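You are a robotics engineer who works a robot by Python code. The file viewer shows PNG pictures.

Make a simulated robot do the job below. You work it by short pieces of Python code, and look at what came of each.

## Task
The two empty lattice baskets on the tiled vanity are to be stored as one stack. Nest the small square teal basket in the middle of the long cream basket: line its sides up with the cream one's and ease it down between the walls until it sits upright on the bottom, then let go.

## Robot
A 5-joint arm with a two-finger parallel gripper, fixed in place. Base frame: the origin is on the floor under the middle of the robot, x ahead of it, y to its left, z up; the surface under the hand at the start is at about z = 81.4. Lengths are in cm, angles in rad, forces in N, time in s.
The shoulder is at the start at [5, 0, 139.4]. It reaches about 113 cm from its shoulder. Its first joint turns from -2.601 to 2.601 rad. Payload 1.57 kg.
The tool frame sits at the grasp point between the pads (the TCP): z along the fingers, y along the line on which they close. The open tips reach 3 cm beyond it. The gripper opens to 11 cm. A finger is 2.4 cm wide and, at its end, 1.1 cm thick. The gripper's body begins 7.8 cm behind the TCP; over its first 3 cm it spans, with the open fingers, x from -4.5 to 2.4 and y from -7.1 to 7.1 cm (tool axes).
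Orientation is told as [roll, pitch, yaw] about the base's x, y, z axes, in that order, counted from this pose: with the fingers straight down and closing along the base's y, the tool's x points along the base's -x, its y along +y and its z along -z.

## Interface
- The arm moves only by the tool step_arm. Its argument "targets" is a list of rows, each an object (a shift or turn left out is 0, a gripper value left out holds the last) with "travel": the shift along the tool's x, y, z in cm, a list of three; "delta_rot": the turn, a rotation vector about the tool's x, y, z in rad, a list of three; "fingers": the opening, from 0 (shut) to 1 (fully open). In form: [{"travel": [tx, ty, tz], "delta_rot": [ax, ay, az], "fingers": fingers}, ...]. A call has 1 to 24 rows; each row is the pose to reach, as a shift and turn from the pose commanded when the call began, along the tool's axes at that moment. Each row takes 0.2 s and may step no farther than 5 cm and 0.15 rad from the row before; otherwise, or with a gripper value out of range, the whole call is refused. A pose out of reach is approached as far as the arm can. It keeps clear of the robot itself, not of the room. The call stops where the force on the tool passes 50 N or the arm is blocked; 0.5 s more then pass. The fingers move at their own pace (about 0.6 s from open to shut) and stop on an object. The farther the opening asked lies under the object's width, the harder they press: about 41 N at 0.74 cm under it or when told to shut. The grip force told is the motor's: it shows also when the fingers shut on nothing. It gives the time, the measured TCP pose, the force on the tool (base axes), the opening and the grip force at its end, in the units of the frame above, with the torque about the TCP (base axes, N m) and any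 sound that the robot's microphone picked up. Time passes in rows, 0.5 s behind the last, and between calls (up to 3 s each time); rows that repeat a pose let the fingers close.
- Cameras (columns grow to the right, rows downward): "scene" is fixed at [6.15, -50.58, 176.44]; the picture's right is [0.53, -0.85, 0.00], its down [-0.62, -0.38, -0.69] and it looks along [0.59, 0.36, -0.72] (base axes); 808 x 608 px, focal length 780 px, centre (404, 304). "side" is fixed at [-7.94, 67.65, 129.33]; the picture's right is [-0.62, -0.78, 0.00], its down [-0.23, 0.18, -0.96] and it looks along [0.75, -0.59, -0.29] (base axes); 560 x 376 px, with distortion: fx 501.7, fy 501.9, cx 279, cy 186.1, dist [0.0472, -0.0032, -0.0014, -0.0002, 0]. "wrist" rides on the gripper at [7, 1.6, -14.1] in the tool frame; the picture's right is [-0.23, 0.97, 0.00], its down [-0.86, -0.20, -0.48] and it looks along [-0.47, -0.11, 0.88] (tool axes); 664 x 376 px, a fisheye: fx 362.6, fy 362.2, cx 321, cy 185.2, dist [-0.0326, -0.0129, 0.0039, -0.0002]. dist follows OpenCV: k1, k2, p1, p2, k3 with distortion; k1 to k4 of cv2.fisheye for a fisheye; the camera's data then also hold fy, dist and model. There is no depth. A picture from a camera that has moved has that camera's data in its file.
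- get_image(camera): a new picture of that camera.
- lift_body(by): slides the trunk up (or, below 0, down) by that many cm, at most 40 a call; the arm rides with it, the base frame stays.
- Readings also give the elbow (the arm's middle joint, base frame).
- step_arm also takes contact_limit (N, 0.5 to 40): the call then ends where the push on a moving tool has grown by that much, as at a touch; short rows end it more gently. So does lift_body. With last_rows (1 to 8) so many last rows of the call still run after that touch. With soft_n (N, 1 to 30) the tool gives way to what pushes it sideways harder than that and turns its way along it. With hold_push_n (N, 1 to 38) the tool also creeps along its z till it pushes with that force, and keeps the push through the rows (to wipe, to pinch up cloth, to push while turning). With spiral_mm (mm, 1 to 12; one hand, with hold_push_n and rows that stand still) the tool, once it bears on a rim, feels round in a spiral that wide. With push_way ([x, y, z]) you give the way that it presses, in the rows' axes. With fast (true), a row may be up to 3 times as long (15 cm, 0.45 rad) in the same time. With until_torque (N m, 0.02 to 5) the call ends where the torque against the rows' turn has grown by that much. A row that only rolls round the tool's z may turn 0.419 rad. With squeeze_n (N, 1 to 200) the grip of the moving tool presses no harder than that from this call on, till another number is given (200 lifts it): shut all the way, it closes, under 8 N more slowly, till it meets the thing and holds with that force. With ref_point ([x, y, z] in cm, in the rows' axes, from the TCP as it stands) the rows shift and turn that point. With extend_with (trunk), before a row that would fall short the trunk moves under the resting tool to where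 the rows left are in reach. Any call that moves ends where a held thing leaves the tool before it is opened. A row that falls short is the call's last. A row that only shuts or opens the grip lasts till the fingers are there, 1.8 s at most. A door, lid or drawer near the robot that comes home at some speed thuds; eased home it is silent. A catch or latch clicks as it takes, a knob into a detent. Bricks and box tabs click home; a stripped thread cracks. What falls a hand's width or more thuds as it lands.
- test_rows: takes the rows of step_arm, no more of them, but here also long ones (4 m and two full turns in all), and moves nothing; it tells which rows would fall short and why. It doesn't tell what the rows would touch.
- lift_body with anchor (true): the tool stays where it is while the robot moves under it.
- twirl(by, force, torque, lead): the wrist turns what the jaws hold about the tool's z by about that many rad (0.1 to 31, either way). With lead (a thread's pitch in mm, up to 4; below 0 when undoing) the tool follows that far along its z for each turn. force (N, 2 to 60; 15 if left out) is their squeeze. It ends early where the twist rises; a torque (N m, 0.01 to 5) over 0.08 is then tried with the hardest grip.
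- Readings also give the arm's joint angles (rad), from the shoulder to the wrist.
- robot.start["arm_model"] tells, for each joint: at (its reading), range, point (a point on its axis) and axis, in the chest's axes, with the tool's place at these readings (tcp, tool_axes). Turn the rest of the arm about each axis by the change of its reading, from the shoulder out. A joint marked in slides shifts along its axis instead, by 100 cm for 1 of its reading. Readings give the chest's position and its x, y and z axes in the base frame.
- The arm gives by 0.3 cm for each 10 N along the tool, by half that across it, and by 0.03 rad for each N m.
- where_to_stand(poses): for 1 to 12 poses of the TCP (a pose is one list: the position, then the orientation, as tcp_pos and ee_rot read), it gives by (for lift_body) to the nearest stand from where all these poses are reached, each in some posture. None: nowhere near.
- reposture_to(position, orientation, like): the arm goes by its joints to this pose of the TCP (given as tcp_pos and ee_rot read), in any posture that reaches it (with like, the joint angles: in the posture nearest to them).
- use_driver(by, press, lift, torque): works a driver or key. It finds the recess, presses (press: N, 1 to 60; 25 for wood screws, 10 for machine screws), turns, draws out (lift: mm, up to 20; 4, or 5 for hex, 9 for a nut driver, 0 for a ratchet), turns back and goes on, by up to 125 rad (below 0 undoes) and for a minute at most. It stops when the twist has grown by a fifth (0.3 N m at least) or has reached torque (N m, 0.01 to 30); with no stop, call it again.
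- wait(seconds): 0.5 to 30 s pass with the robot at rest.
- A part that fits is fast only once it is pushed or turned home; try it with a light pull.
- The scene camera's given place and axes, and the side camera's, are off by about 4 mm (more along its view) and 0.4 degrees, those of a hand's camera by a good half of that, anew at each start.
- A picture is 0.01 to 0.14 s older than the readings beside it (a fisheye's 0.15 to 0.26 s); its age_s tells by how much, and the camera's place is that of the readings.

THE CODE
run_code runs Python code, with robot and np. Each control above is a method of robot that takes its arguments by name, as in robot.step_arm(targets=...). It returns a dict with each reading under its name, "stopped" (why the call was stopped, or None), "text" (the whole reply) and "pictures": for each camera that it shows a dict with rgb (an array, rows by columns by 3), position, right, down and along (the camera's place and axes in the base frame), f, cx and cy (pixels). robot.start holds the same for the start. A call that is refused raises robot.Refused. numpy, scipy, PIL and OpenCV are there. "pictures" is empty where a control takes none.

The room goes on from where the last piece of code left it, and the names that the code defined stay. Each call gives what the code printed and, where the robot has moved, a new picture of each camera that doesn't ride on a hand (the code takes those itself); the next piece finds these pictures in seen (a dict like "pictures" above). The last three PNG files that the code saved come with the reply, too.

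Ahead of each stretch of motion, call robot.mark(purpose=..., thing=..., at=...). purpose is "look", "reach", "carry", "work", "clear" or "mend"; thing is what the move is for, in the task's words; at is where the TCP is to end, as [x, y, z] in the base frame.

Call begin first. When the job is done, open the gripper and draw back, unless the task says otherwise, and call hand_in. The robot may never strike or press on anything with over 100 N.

Request:
begin()

```text
The code runs in /workdir/runs/start0.
time: 0.0
tcp_pos: [75.49, 31.35, 115.51]
ee_rot: [-0.001, 0.001, -0.001]
force: [-0.5, 0.1, 0.3]
torque: [-0.01, -0.01, -0.01]
gripper_width: 11.01
gripper_force: 0.0
joint angles: [-0.419, 0.0, 0.0, 0.251, 0.0, -1.571, 0.419]
elbow: [66.18, 27.13, 139.35]
trunk travel left (down, up): [-88.9, 8.1]
chest position: [-0.01, -0.02, 139.41]
chest axes: [[1.0, -0.0002, -0.0001], [0.0002, 1.0, 0.0], [0.0001, 0.0, 1.0]]
at 0 s; pictures: scene, side
```

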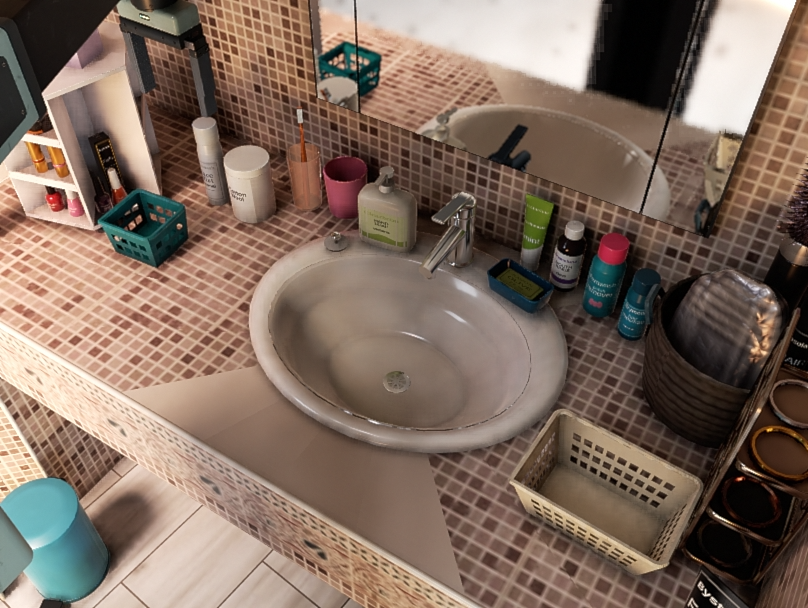

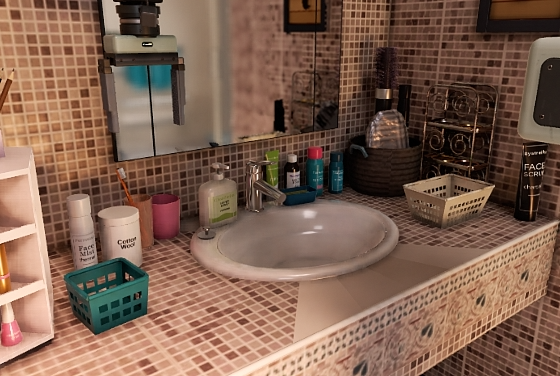

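```python
import json
from PIL import Image
s=robot.start
print({k:v for k,v in s.items() if k!='pictures'})
for k,p in s['pictures'].items():
    print(k,{a:b for a,b in p.items() if a!='rgb'})
w=robot.get_image(camera='wrist')
print(w.keys())
pw0=w['pictures']['wrist']
print({a:b for a,b in pw0.items() if a!='rgb'})
Image.fromarray(pw0['rgb']).resize((1328,752),Image.LANCZOS).save('w0.png')
def crop(rgb,box,sc,name):
    im=Image.fromarray(rgb).crop(box)
    im=im.resize((im.width*sc,im.height*sc),Image.BICUBIC); im.save(name); return im
P0=s['pictures']
crop(P0['scene']['rgb'],(80,170,210,280),8,'a.png')
crop(P0['side']['rgb'],(45,240,175,350),8,'b.png')
```

```text
{'stopped': None, 'text': 'time: 0.0\ntcp_pos: [75.49, 31.35, 115.51]\nee_rot: [-0.001, 0.001, -0.001]\nforce: [-0.5, 0.1, 0.3]\ntorque: [-0.01, -0.01, -0.01]\ngripper_width: 11.01\ngripper_force: 0.0\njoint angles: [-0.419, 0.0, 0.0, 0.251, 0.0, -1.571, 0.419]\nelbow: [66.18, 27.13, 139.35]\ntrunk travel left (down, up): [-88.9, 8.1]\nchest position: [-0.01, -0.02, 139.41]\nchest axes: [[1.0, -0.0002, -0.0001], [0.0002, 1.0, 0.0], [0.0001, 0.0, 1.0]]', 'time': 0.0, 'tcp_pos': [75.49, 31.35, 115.51], 'ee_rot': [-0.001, 0.001, -0.001], 'force': [-0.5, 0.1, 0.3], 'torque': [-0.01, -0.01, -0.01], 'gripper_width': 11.01, 'gripper_force': 0.0, 'joint angles': [-0.419, 0.0, 0.0, 0.251, 0.0, -1.571, 0.419], 'elbow': [66.18, 27.13, 139.35], 'trunk travel left (down, up)': [-88.9, 8.1], 'chest position': [-0.01, -0.02, 139.41], 'chest axes': [[1.0, -0.0002, -0.0001], [0.0002, 1.0, 0.0], [0.0001, 0.0, 1.0]], 'arm_model': {'at': [-0.4187, 0.00017, 0.0, 0.25045, -0.00017, -1.5708, 0.41888], 'range': [[-2.56563, 2.56563], [0.0, 0.0], [0.0, 0.0], [0.0, 0.38397], [-2.86234, 2.86234], [-2.00713, 2.00713], [-3.00197, 3.00197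]], 'point': [[4.99, -0.01, -10.98], [4.99, -0.01, 0.02], [41.53, 16.26, 0.02], [66.25, 27.26, 0.02], [66.25, 27.26, 0.02], [75.39, 31.33, 0.02], [75.39, 31.32, -6.48]], 'axis': [[0.0001, 0.0, -1.0], [0.0, 0.0, 0.0], [0.0, 0.0, 0.0], [0.9136, 0.4066, 0.0001], [0.9136, 0.4066, 0.0001], [0.4066, -0.9136, 0.0001], [0.0001, 0.0, -1.0]], 'slides': [False, False, False, True, False, False, False], 'tcp': [75.39, 31.32, -23.78], 'tool_axes': [[-1.0, 0.0002, -0.0001], [0.0002, 1.0, 0.0], [0.0001, 0.0, -1.0]]}}
scene {'position': array([  6.15, -50.58, 176.44]), 'right': array([ 0.5259, -0.8506,  0.    ]), 'down': array([-0.6157, -0.3806, -0.69  ]), 'along': array([ 0.5869,  0.3628, -0.7239]), 'f': 780.1, 'cx': 404.0, 'cy': 304.0, 'age_s': 0.047}
wrist {'position': array([ 68.31,  32.85, 129.72]), 'right': array([2.287e-01, 9.734e-01, 6.000e-04]), 'down': array([ 0.8539, -0.2009,  0.4802]), 'along': array([ 0.4675, -0.1093, -0.8772]), 'f': 362.6, 'cx': 321.0, 'cy': 185.2, 'fy': 362.2, 'dist': array([-0.0326, -0.0129,  0.0039, -0.0002]), 'model': 'fisheye', 'age_s': 0.198}
side {'position': array([ -7.94,  67.65, 129.33]), 'right': array([-0.6197, -0.7848,  0.    ]), 'down': array([-0.2286,  0.1805, -0.9566]), 'along': array([ 0.7508, -0.5928, -0.2913]), 'f': 501.7, 'cx': 279.0, 'cy': 186.1, 'fy': 501.9, 'dist': array([ 0.0472, -0.0032, -0.0014, -0.0002,  0.    ]), 'model': 'radial', 'age_s': 0.056}
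dict_keys(['stopped', 'text', 'taken', 'pictures'])
{'position': array([ 68.31,  32.85, 129.72]), 'right': array([2.287e-01, 9.734e-01, 6.000e-04]), 'down': array([ 0.8539, -0.2009,  0.4802]), 'along': array([ 0.4675, -0.1093, -0.8772]), 'f': 362.6, 'cx': 321.0, 'cy': 185.2, 'fy': 362.2, 'dist': array([-0.0326, -0.0129,  0.0039, -0.0002]), 'model': 'fisheye', 'age_s': 0.198}
at 0 s; pictures: w0.png, a.png, b.png
```

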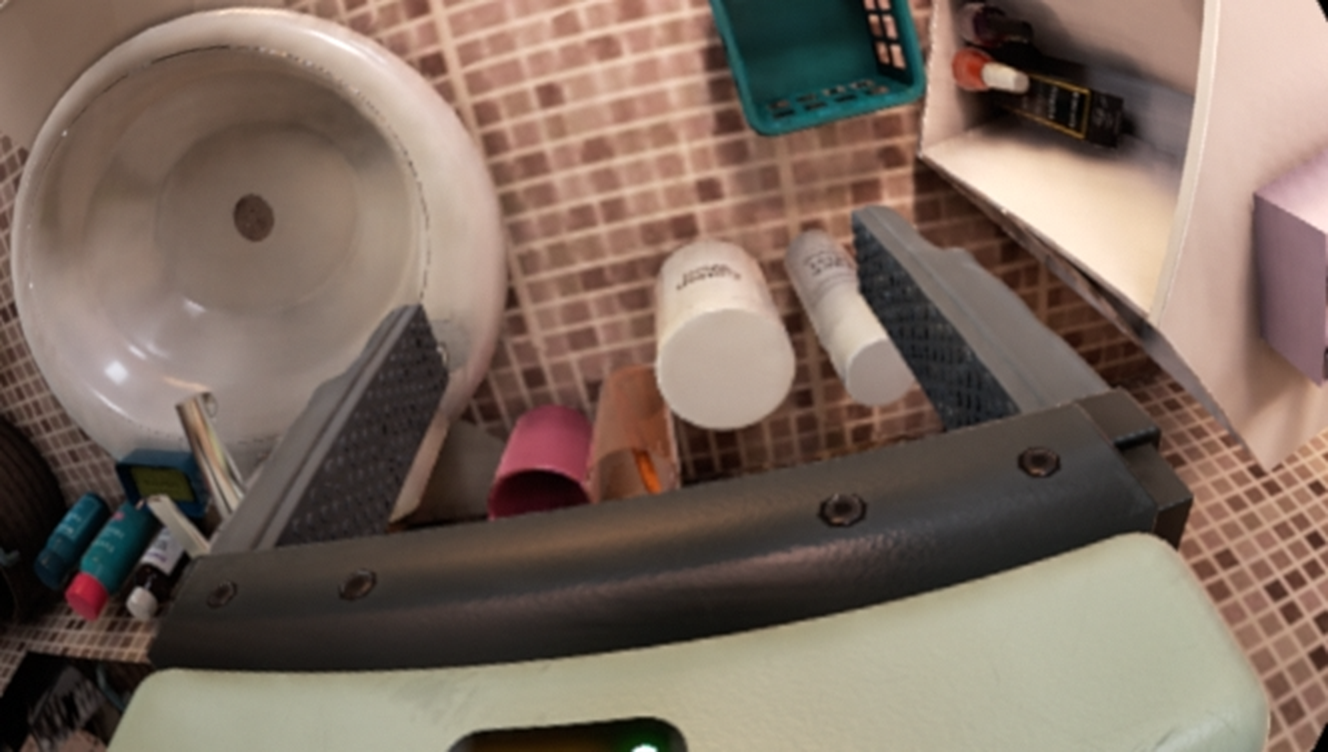

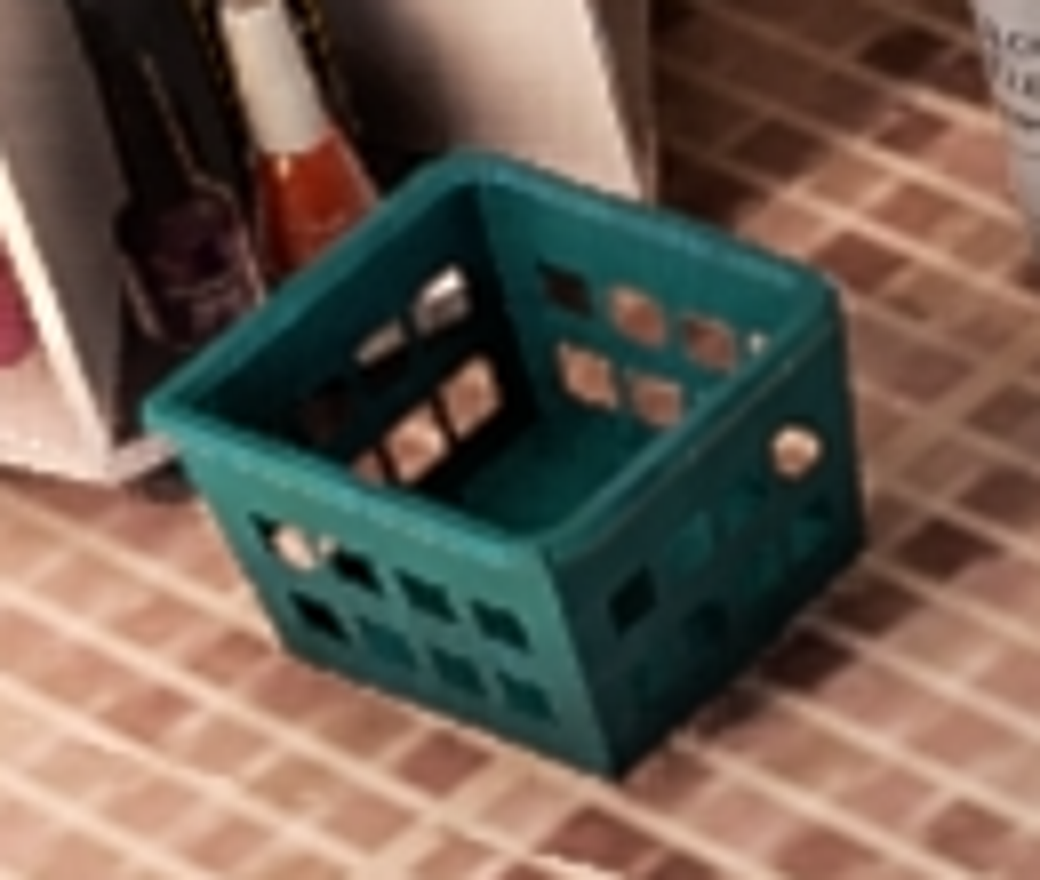

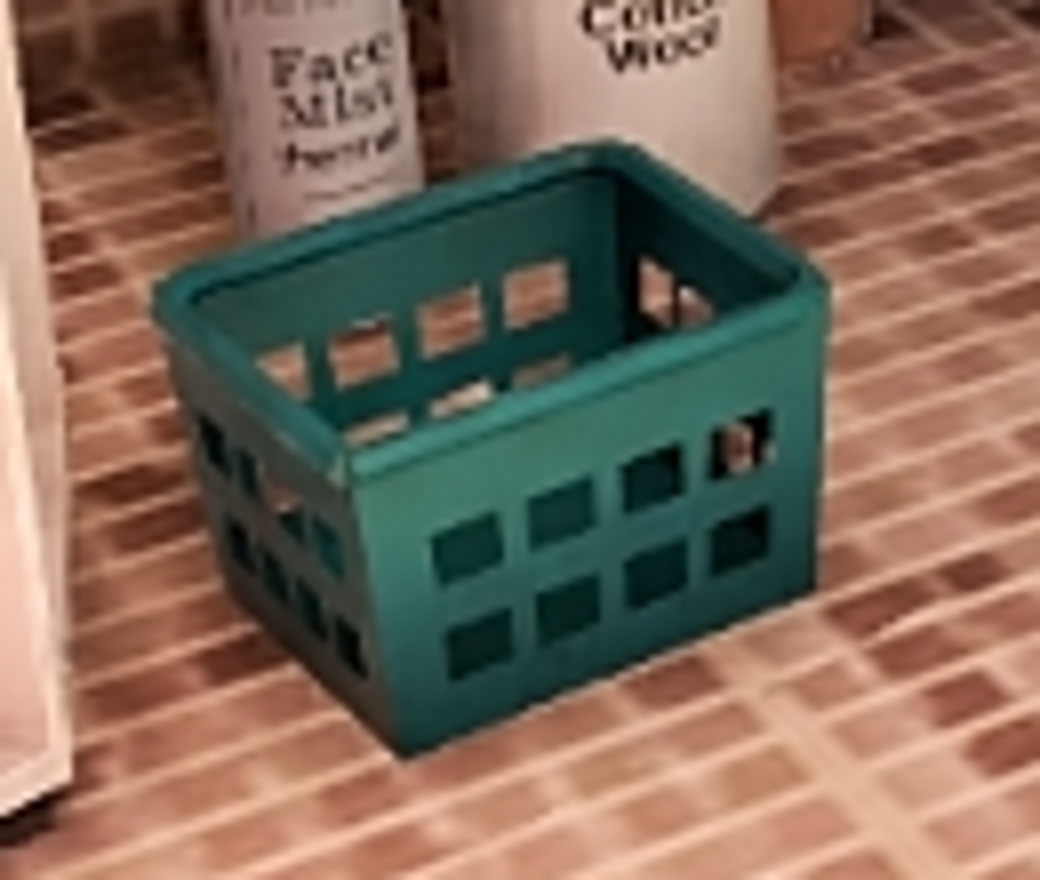

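```python
crop(P0['scene']['rgb'],(495,395,725,590),5,'a.png')
crop(P0['side']['rgb'],(390,160,510,240),9,'b.png')
crop(pw0['rgb'],(340,0,480,80),8,'c.png')
```

```text
at 0 s; pictures: a.png, b.png, c.png
```

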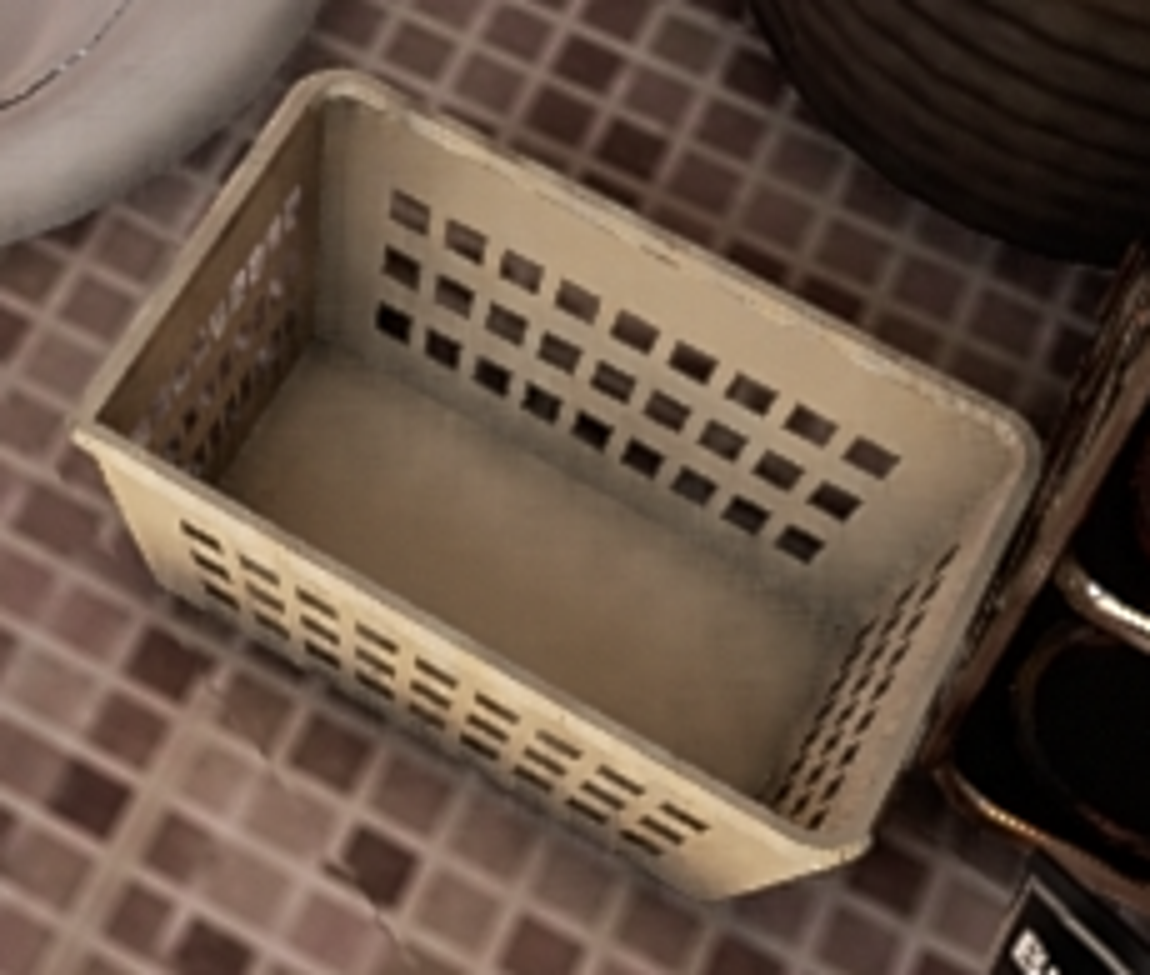

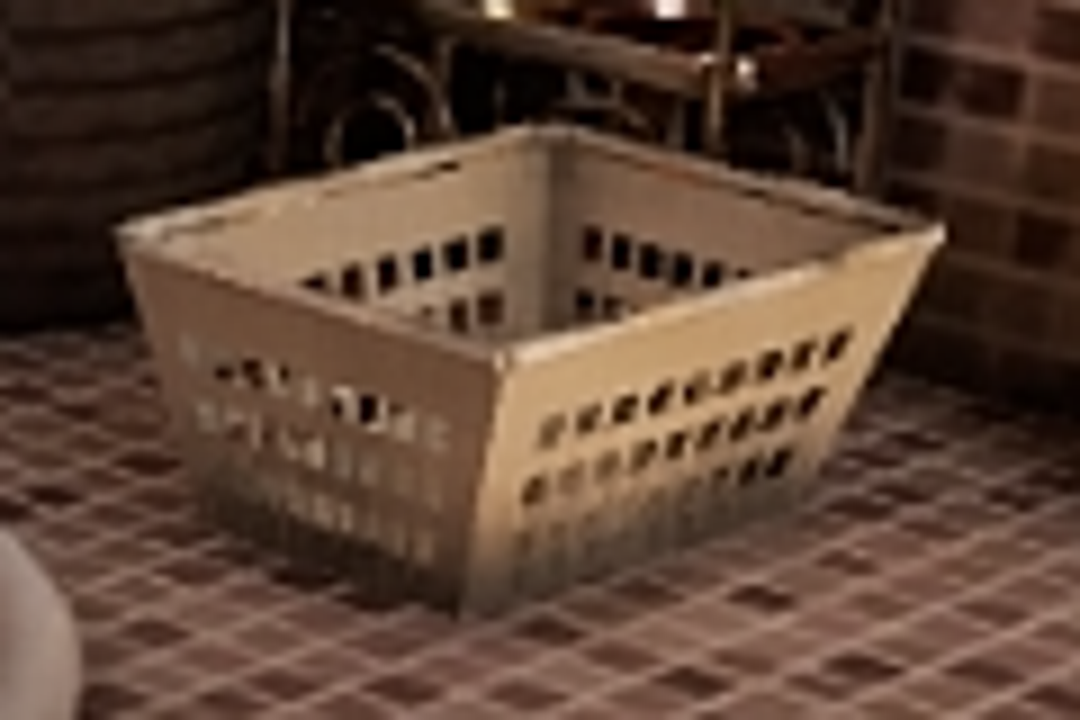

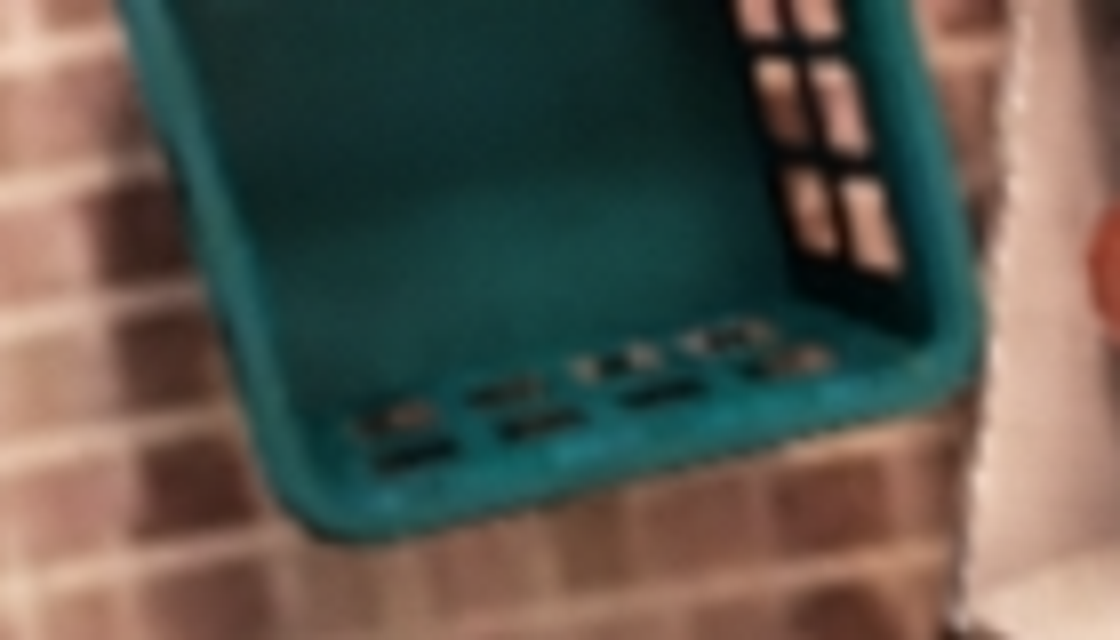

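```python
import cv2
from scipy.spatial.transform import Rotation as Rot
from scipy.optimize import least_squares
def camR(p): return np.array([p['right'],p['down'],p['along']],float)
def K(p): return np.array([[p['f'],0,p['cx']],[0,p.get('fy',p['f']),p['cy']],[0,0,1.]])
def ray(p,uv):
    uv=np.array(uv,float).reshape(1,1,2)
    m=p.get('model')
    if m=='fisheye': n=cv2.fisheye.undistortPoints(uv,K(p),np.array(p['dist'],float)).ravel()
    elif m: n=cv2.undistortPoints(uv,K(p),np.array(p['dist'],float)).ravel()
    else: n=np.array([(uv.ravel()[0]-p['cx'])/p['f'],(uv.ravel()[1]-p['cy'])/p['f']])
    d=camR(p).T@np.array([n[0],n[1],1]); return d/np.linalg.norm(d)
def proj(p,X):
    X=np.atleast_2d(np.array(X,float)); c=(X-p['position'])@camR(p).T
    m=p.get('model')
    if m=='fisheye': return cv2.fisheye.projectPoints(c.reshape(-1,1,3),np.zeros(3),np.zeros(3),K(p),np.array(p['dist'],float))[0].reshape(-1,2)
    return cv2.projectPoints(c,np.zeros(3),np.zeros(3),K(p),np.array(p['dist'],float) if m else None)[0].reshape(-1,2)
def onz(p,uv,z):
    d=ray(p,uv); o=np.array(p['position']); return o+d*(z-o[2])/d[2]
def tri(obs):
    A=np.zeros((3,3));b=np.zeros(3)
    for p,uv in obs:
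        d=ray(p,uv);M=np.eye(3)-np.outer(d,d);A+=M;b+=M@p['position']
    X=np.linalg.solve(A,b)
    return X,[round(float(np.linalg.norm(np.cross(X-p['position'],ray(p,uv)))),2) for p,uv in obs]
def cu(o,sc,uv): return (o[0]+uv[0]/sc-.5,o[1]+uv[1]/sc-.5)
np.set_printoptions(precision=2,suppress=True)
S,D=P0['scene'],P0['side']
ts={'nl':(143,412),'fl':(470,148),'fr':(838,275),'nr':(545,555),'bnl':(290,650),'bnr':(615,778)}
td={'fl':(153,292),'fr':(615,140),'nr':(832,280),'nl':(348,462),'bnl':(405,760),'bnr':(817,588)}
for k in ts: print('teal',k,*tri([(S,cu((80,170),8,ts[k])),(D,cu((45,240),8,td[k]))]))
for k,uv in {'fr':(310,540),'fl':(985,380)}.items():
    print(' w',k,*tri([(S,cu((80,170),8,ts[k])),(D,cu((45,240),8,td[k])),(pw0,cu((340,0),8,uv))]))
print(onz(S,cu((80,170),8,(866,545)),81.4),onz(D,cu((45,240),8,(228,592)),81.4))
cs={'nl':(72,432),'fl':(325,65),'fr':(1045,430),'nr':(865,858),'bnl':(165,590),'bnr':(712,900)}
cd={'nl':(502,358),'fl':(115,232),'fr':(548,125),'nr':(945,230),'bnl':(465,618),'bnr':(808,510)}
for k in cs: print('cream',k,*tri([(S,cu((495,395),5,cs[k])),(D,cu((390,160),9,cd[k]))]))
```

```text
teal nl [65.41 47.49 89.96] [0.0, 0.0]
teal fl [75.68 48.19 89.8 ] [0.09, 0.09]
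teal fr [76.47 37.9  90.02] [0.09, 0.09]
teal nr [66.63 36.98 89.96] [0.06, 0.06]
teal bnl [66.35 46.83 82.63] [0.04, 0.04]
teal bnr [67.1  37.72 82.7 ] [0.01, 0.01]
 w fr [76.43 37.72 90.05] [0.18, 0.17, 0.26]
 w fl [75.7  48.06 89.77] [0.19, 0.11, 0.23]
[76.66 39.57 81.4 ] [77.21 47.07 81.4 ]
cream nl [ 56.93 -34.66  90.93] [0.42, 0.42]
cream fl [ 70.41 -35.49  91.1 ] [0.35, 0.35]
cream fr [ 69.47 -55.33  91.14] [0.31, 0.31]
cream nr [ 56.35 -55.2   90.88] [0.25, 0.25]
cream bnl [ 58.99 -37.33  82.25] [0.38, 0.38]
cream bnr [ 58.18 -52.8   82.29] [0.16, 0.16]
at 0 s; pictures: none, as the robot has not moved
```

```python
R0=np.diag([-1.,1,-1])
def Rtool(rpy): return Rot.from_euler('xyz',rpy).as_matrix()@R0
def row(p0,rpy0,p,rpy,f=None):
    Ra=Rtool(rpy0);Rb=Rtool(rpy)
    r={'travel':[float(v) for v in Ra.T@(np.array(p,float)-np.array(p0,float))],'delta_rot':[float(v) for v in Rot.from_matrix(Ra.T@Rb).as_rotvec()]}
    if f is not None: r['fingers']=float(f)
    return r
p0=s['tcp_pos'];r0=s['ee_rot']
rows=[row(p0,r0,p,r) for p,r in [([72,41,112],[0,0,.05]),([71,42.6,105],[0,0,.087]),([71,42.6,97],[0,0,.087]),([71,42.6,89],[0,0,.087]),([63,0,105],[0,0,0]),([63.3,-45.2,89],[0,0,-.04])]]
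print(robot.test_rows(targets=rows)['text'])
print(robot.where_to_stand(poses=[[71,42.6,97,0,0,.087],[71,42.6,89,0,0,.087]]))
print(robot.where_to_stand(poses=[[63.3,-45.2,89,0,0,-.04]]))
# organiser
print(onz(pw0,(460,78),82.5))
print(tri([(pw0,(576,160)),(S,(126,66))]))
print(onz(D,(54,338),82.5),onz(S,(93,230),82.5))
crop(S['rgb'],(0,0,300,280),4,'a.png')
crop(D['rgb'],(0,0,280,376),3,'b.png')
crop(D['rgb'],(330,20,560,250),5,'c.png')
```

```text
would fall short: row 1, 2, 3, 4, 5, 6 (row 1: the arm can't take that pose from this posture; short by 10.4 cm and 0.052 rad; no clear posture reaches the last pose from here; with extend_with the robot looks for a place from which the rows are in reach)
{'stopped': None, 'text': 'by: None', 'by': None, 'pictures': {}}
{'stopped': None, 'text': 'by: None', 'by': None, 'pictures': {}}
[81.4  49.55 82.5 ]
(array([ 79.69,  47.38, 112.14]), [0.02, 0.02])
[69.64 52.15 82.5 ] [68.3  54.71 82.5 ]
at 0 s; pictures: scene, side, a.png, b.png, c.png
```

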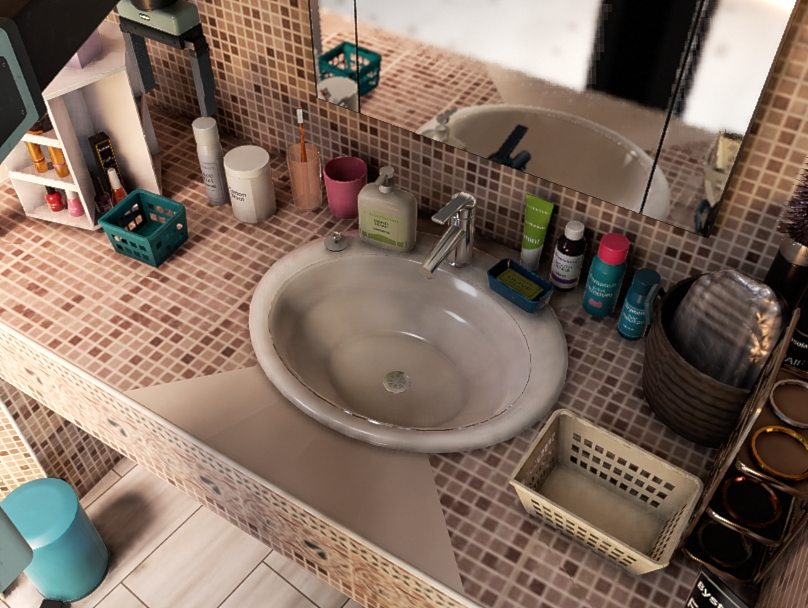

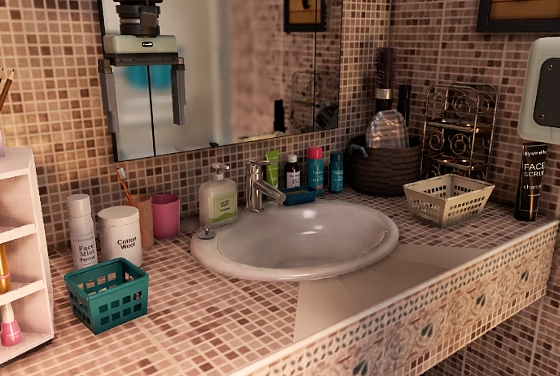

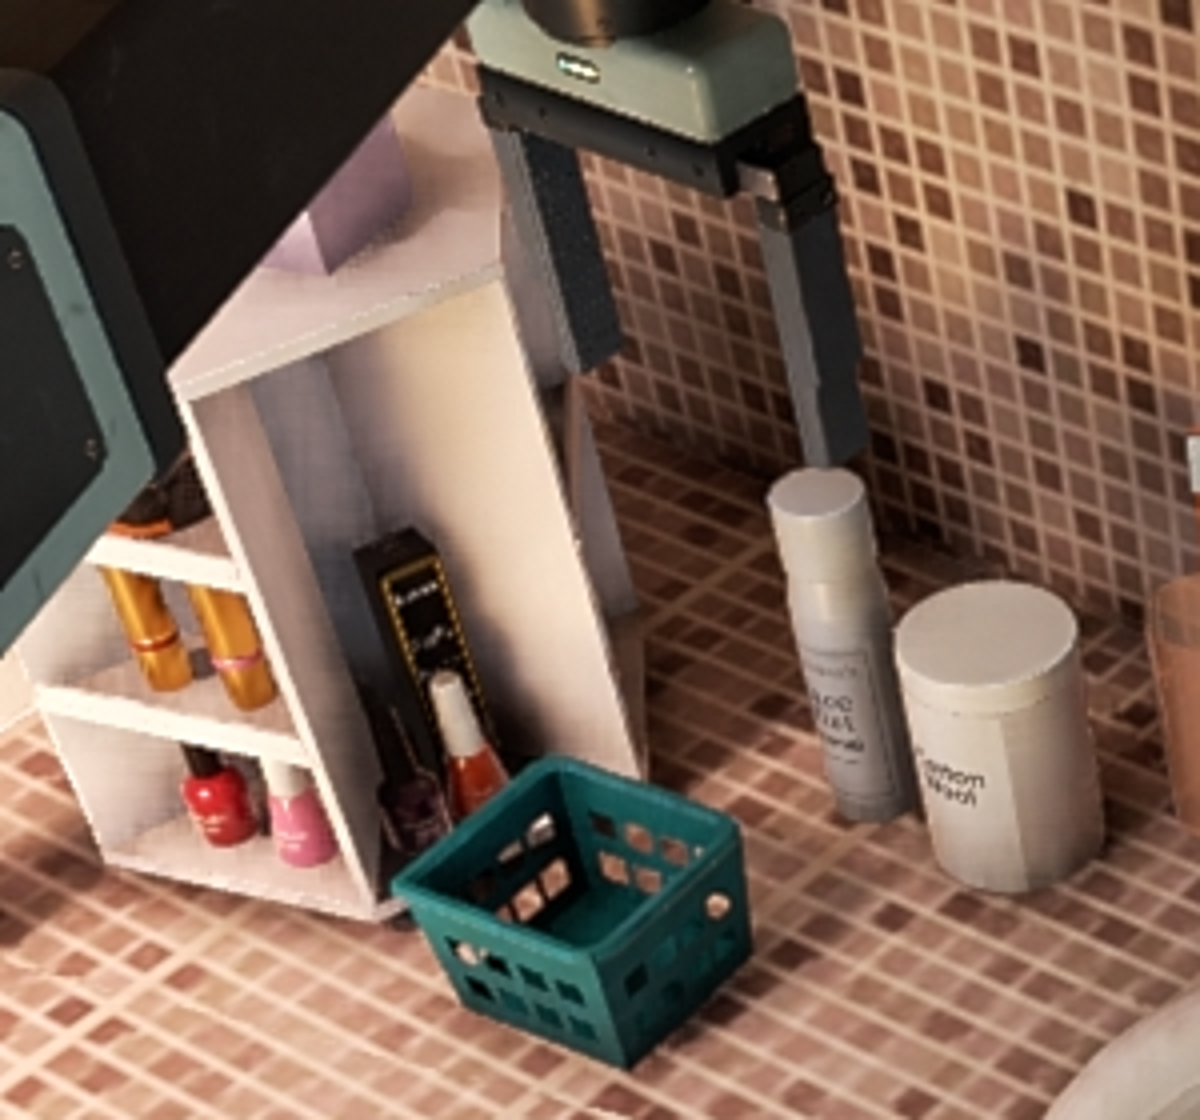

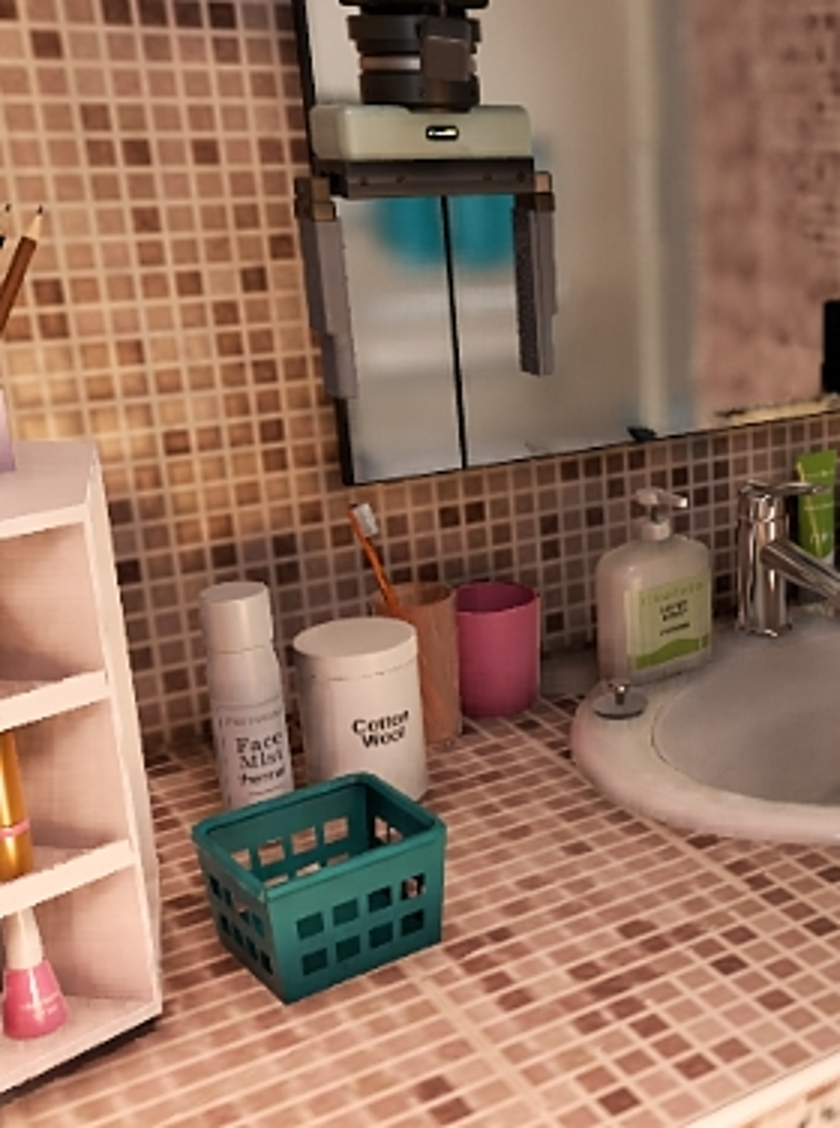

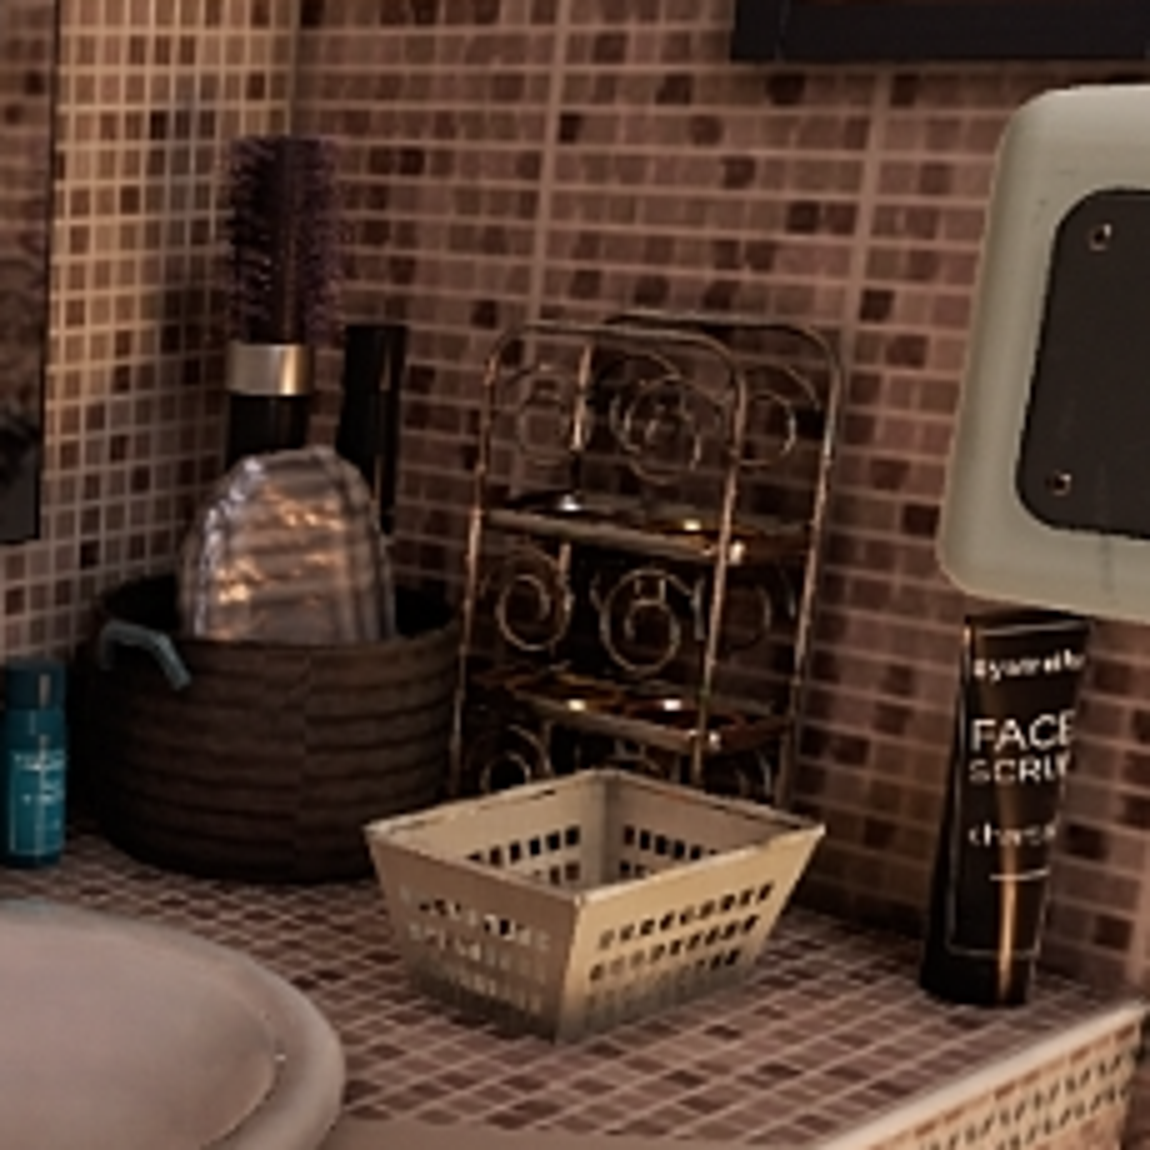

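```python
for dz in (0,-.3,-1,-2):
    rows=[row(p0,r0,[71,40,p0[2]+dz],[0,0,.087])]
    print(dz,robot.test_rows(targets=rows)['text'])
rows=[row(p0,r0,p+[p0[2]],r) for p,r in [([71,42.6],[0,0,1.66]),([65,0],[0,0,.8]),([63.3,-45.2],[0,0,-.04])]]
print(robot.test_rows(targets=rows)['text'])
def topview(p,c,half,z,sc=50,grid=1):
    # picture: up=+x, left=+y
    hx,hy=(half,half) if np.isscalar(half) else half
    H,W=int(2*hx*sc),int(2*hy*sc)
    v,u=np.mgrid[0:H,0:W]
    X=np.stack([c[0]+hx-v/sc,c[1]+hy-u/sc,np.full(u.shape,z)],-1).reshape(-1,3)
    uv=proj(p,X).reshape(H,W,2).astype(np.float32)
    im=cv2.remap(p['rgb'],uv[...,0],uv[...,1],cv2.INTER_CUBIC)
    if grid:
        for x in range(int(np.ceil(c[0]-hx)),int(c[0]+hx)+1):
            for y in range(int(np.ceil(c[1]-hy)),int(np.floor(c[1]+hy))+1):
                cv2.circle(im,(int(round((c[1]+hy-y)*sc)),int(round((c[0]+hx-x)*sc))),1,(255,255,0),-1)
            cv2.putText(im,str(x),(0,int((c[0]+hx-x)*sc)+4),0,.45,(255,255,255),1)
        for y in range(int(np.ceil(c[1]-hy)),int(np.floor(c[1]+hy))+1):
            cv2.putText(im,str(y),(int((c[1]+hy-y)*sc)-10,12),0,.45,(255,255,255),1)
    return im
for n,p in zip('abc',(pw0,S,D)): Image.fromarray(topview(p,(71,43),8,89.6,60)).save(n+'.png')
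```

```text
0 every row is in reach
-0.3 every row is in reach
-1 would fall short: row 1 (row 1: the arm can't take that pose from this posture; short by 7.4 cm and 0.07 rad; no clear posture reaches the last pose from here; with extend_with the robot looks for a place from which the rows are in reach)
-2 would fall short: row 1 (row 1: the arm can't take that pose from this posture; short by 8.7 cm and 0.087 rad; no clear posture reaches the last pose from here; with extend_with the robot looks for a place from which the rows are in reach)
would fall short: row 2 (row 2: the arm can't take that pose from this posture; short by 25.1 cm and 0.489 rad; another posture of the arm reaches the last pose; with extend_with the robot looks for a place from which the rows are in reach)
at 0 s; pictures: scene, side, a.png, b.png, c.png
```

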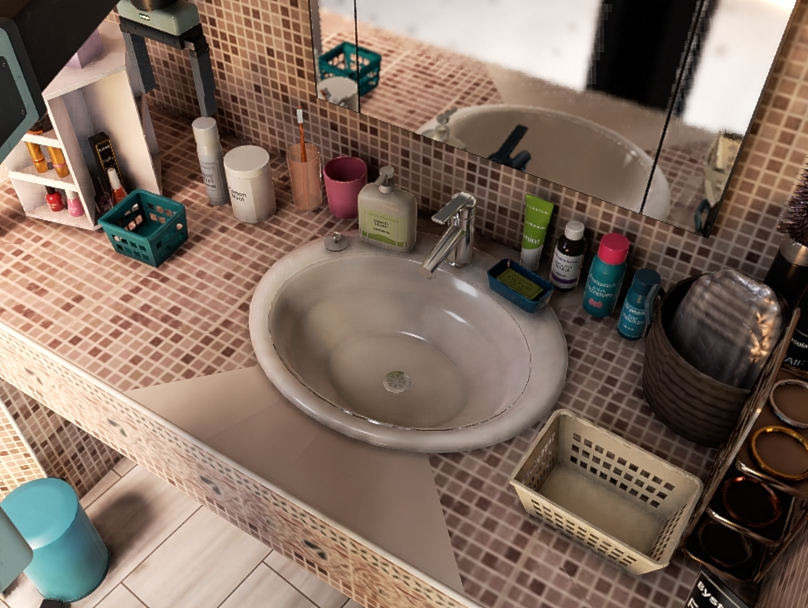

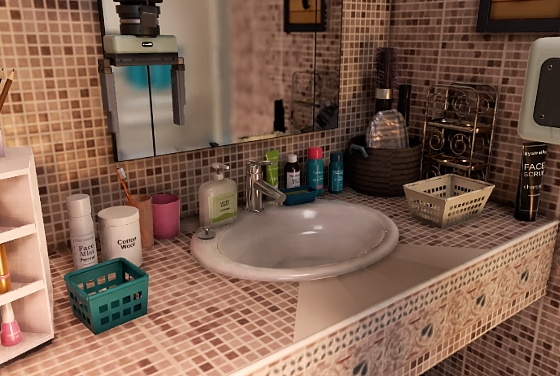

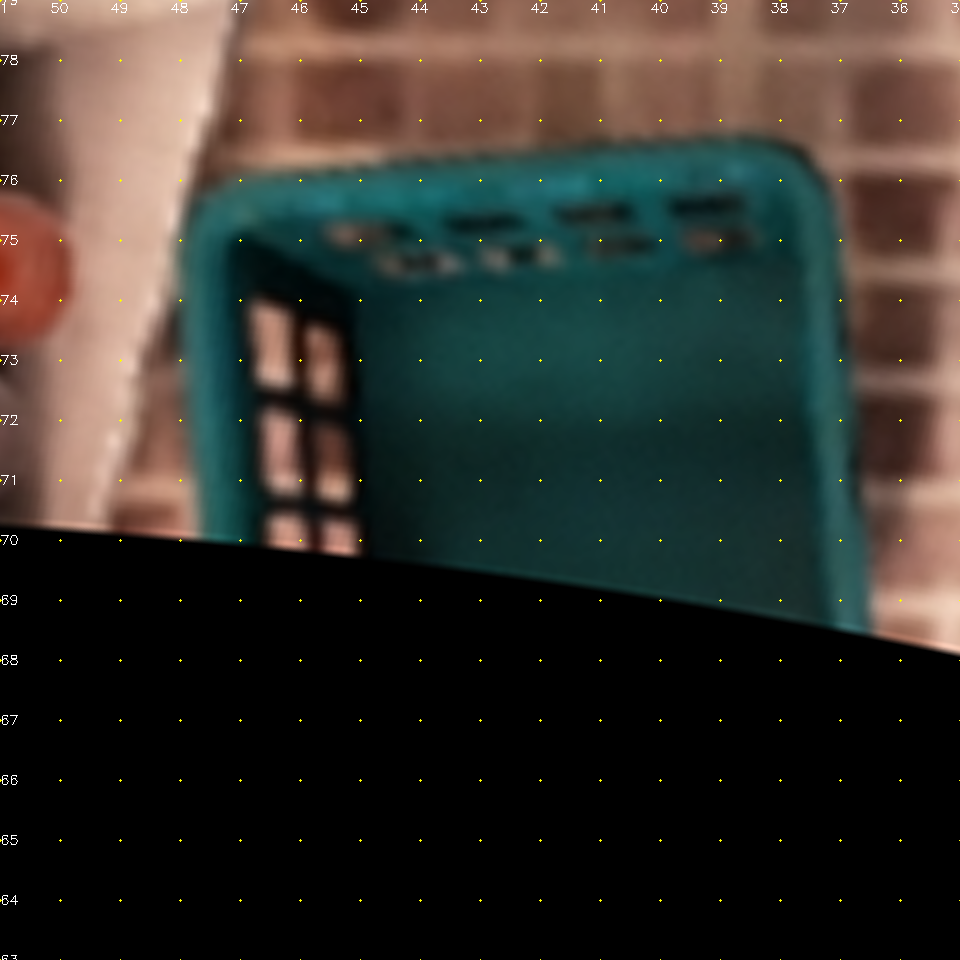

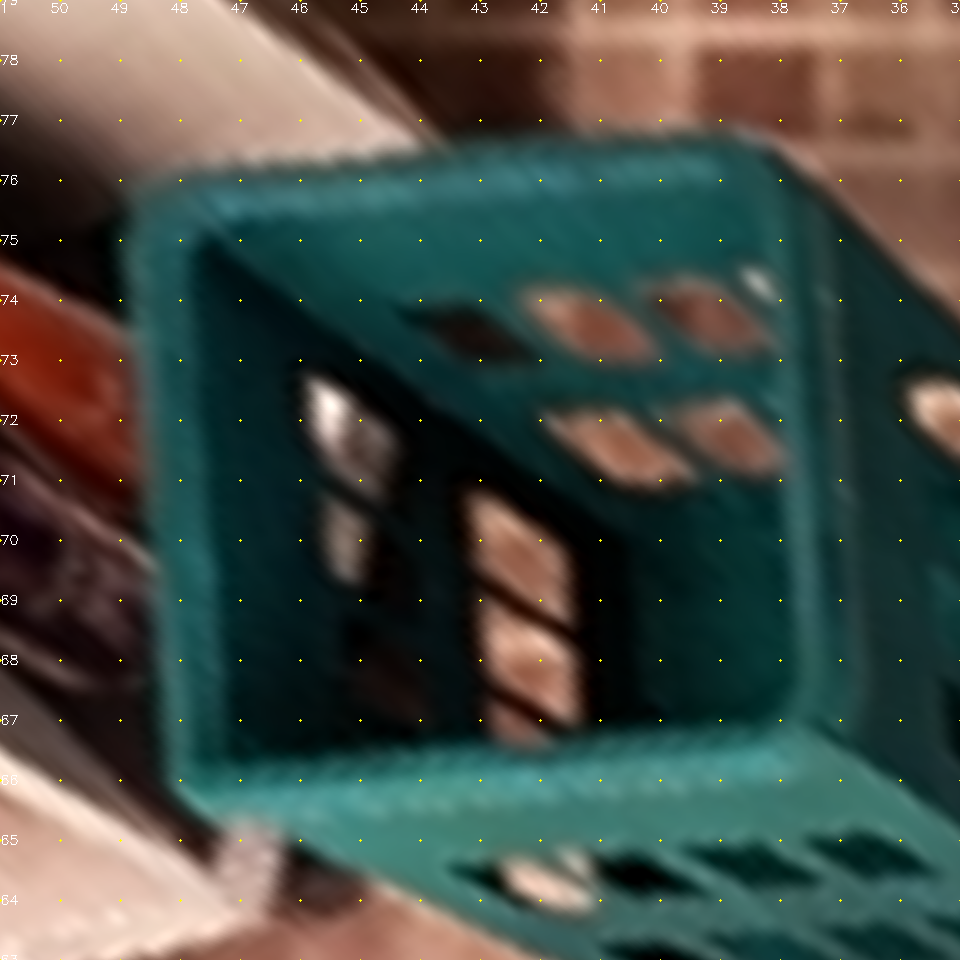

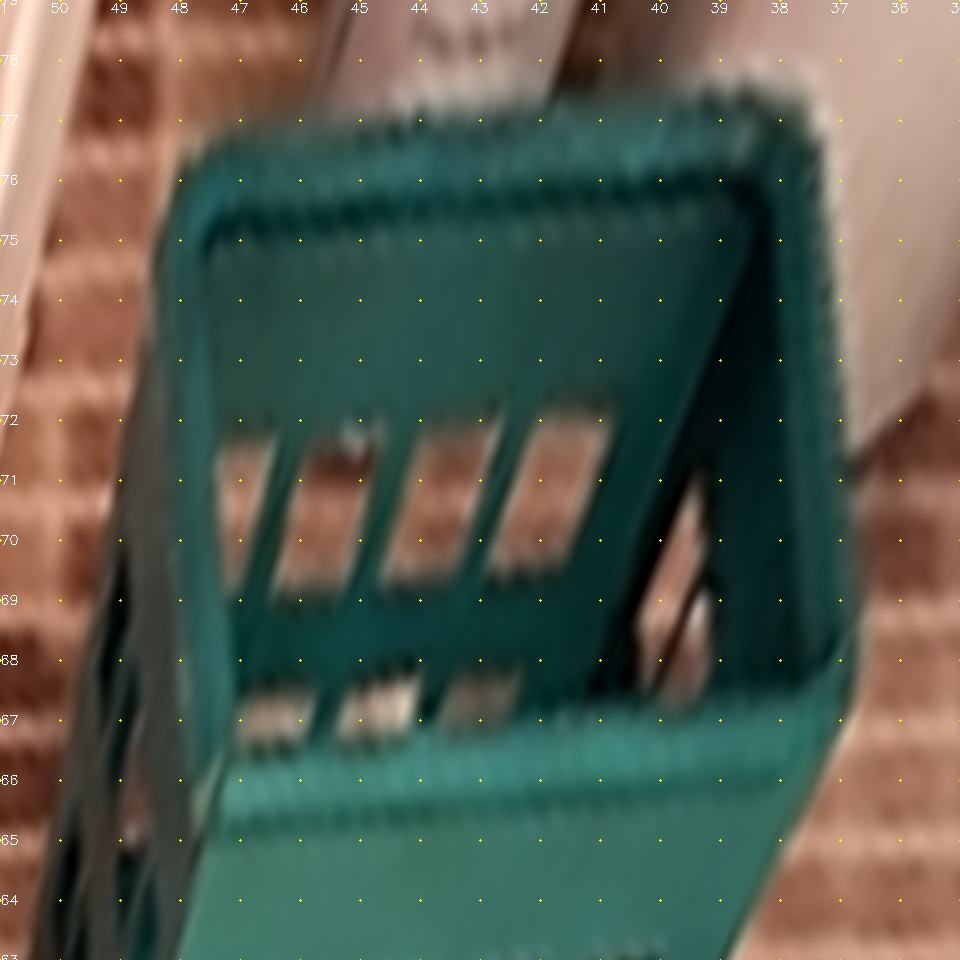

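```python
z0=p0[2]
for name,path in {
 'A':[([71.5,37.3],.087),([70,20],.05),([68,0],0),([66,-25],0),([63.3,-50.2],-.04)],
 'B':[([66,42],1.66),([70,20],1.2),([70,0],.8),([68,-20],.4),([63.5,-40.2],-.04)],
 'C':[([71.5,37.3],.087),([65,0],0),([60,0],0)],
 'D':[([71.5,37.3],.087),([76,18],.05),([78,0],0),([75,-25],0),([63.3,-50.2],-.04)]}.items():
    print(name,robot.test_rows(targets=[row(p0,r0,p+[z0],[0,0,y]) for p,y in path])['text'])
# rack
print('rack low shelf corner',tri([(S,cu((495,395),5,(935,770))),(D,cu((330,20),5,(700,900)))]))
print(onz(S,cu((495,395),5,(935,770)),83.5))
crop(S['rgb'],(640,250,808,608),3,'a.png')
Image.fromarray(topview(S,(63,-46),(9,13),90.6,45)).save('b.png')
Image.fromarray(topview(S,(63,-46),(9,13),82.5,45)).save('c.png')
```

```text
A every row is in reach
B would fall short: row 2 (row 2: the arm can't take that pose from this posture; short by 5.6 cm and 0.105 rad; another posture of the arm reaches the last pose; with extend_with the robot looks for a place from which the rows are in reach)
C every row is in reach
D every row is in reach
rack low shelf corner (array([ 63.25, -56.23,  84.78]), [0.4, 0.4])
[ 63.59 -56.42  83.5 ]
at 0 s; pictures: scene, side, a.png, b.png, c.png
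```

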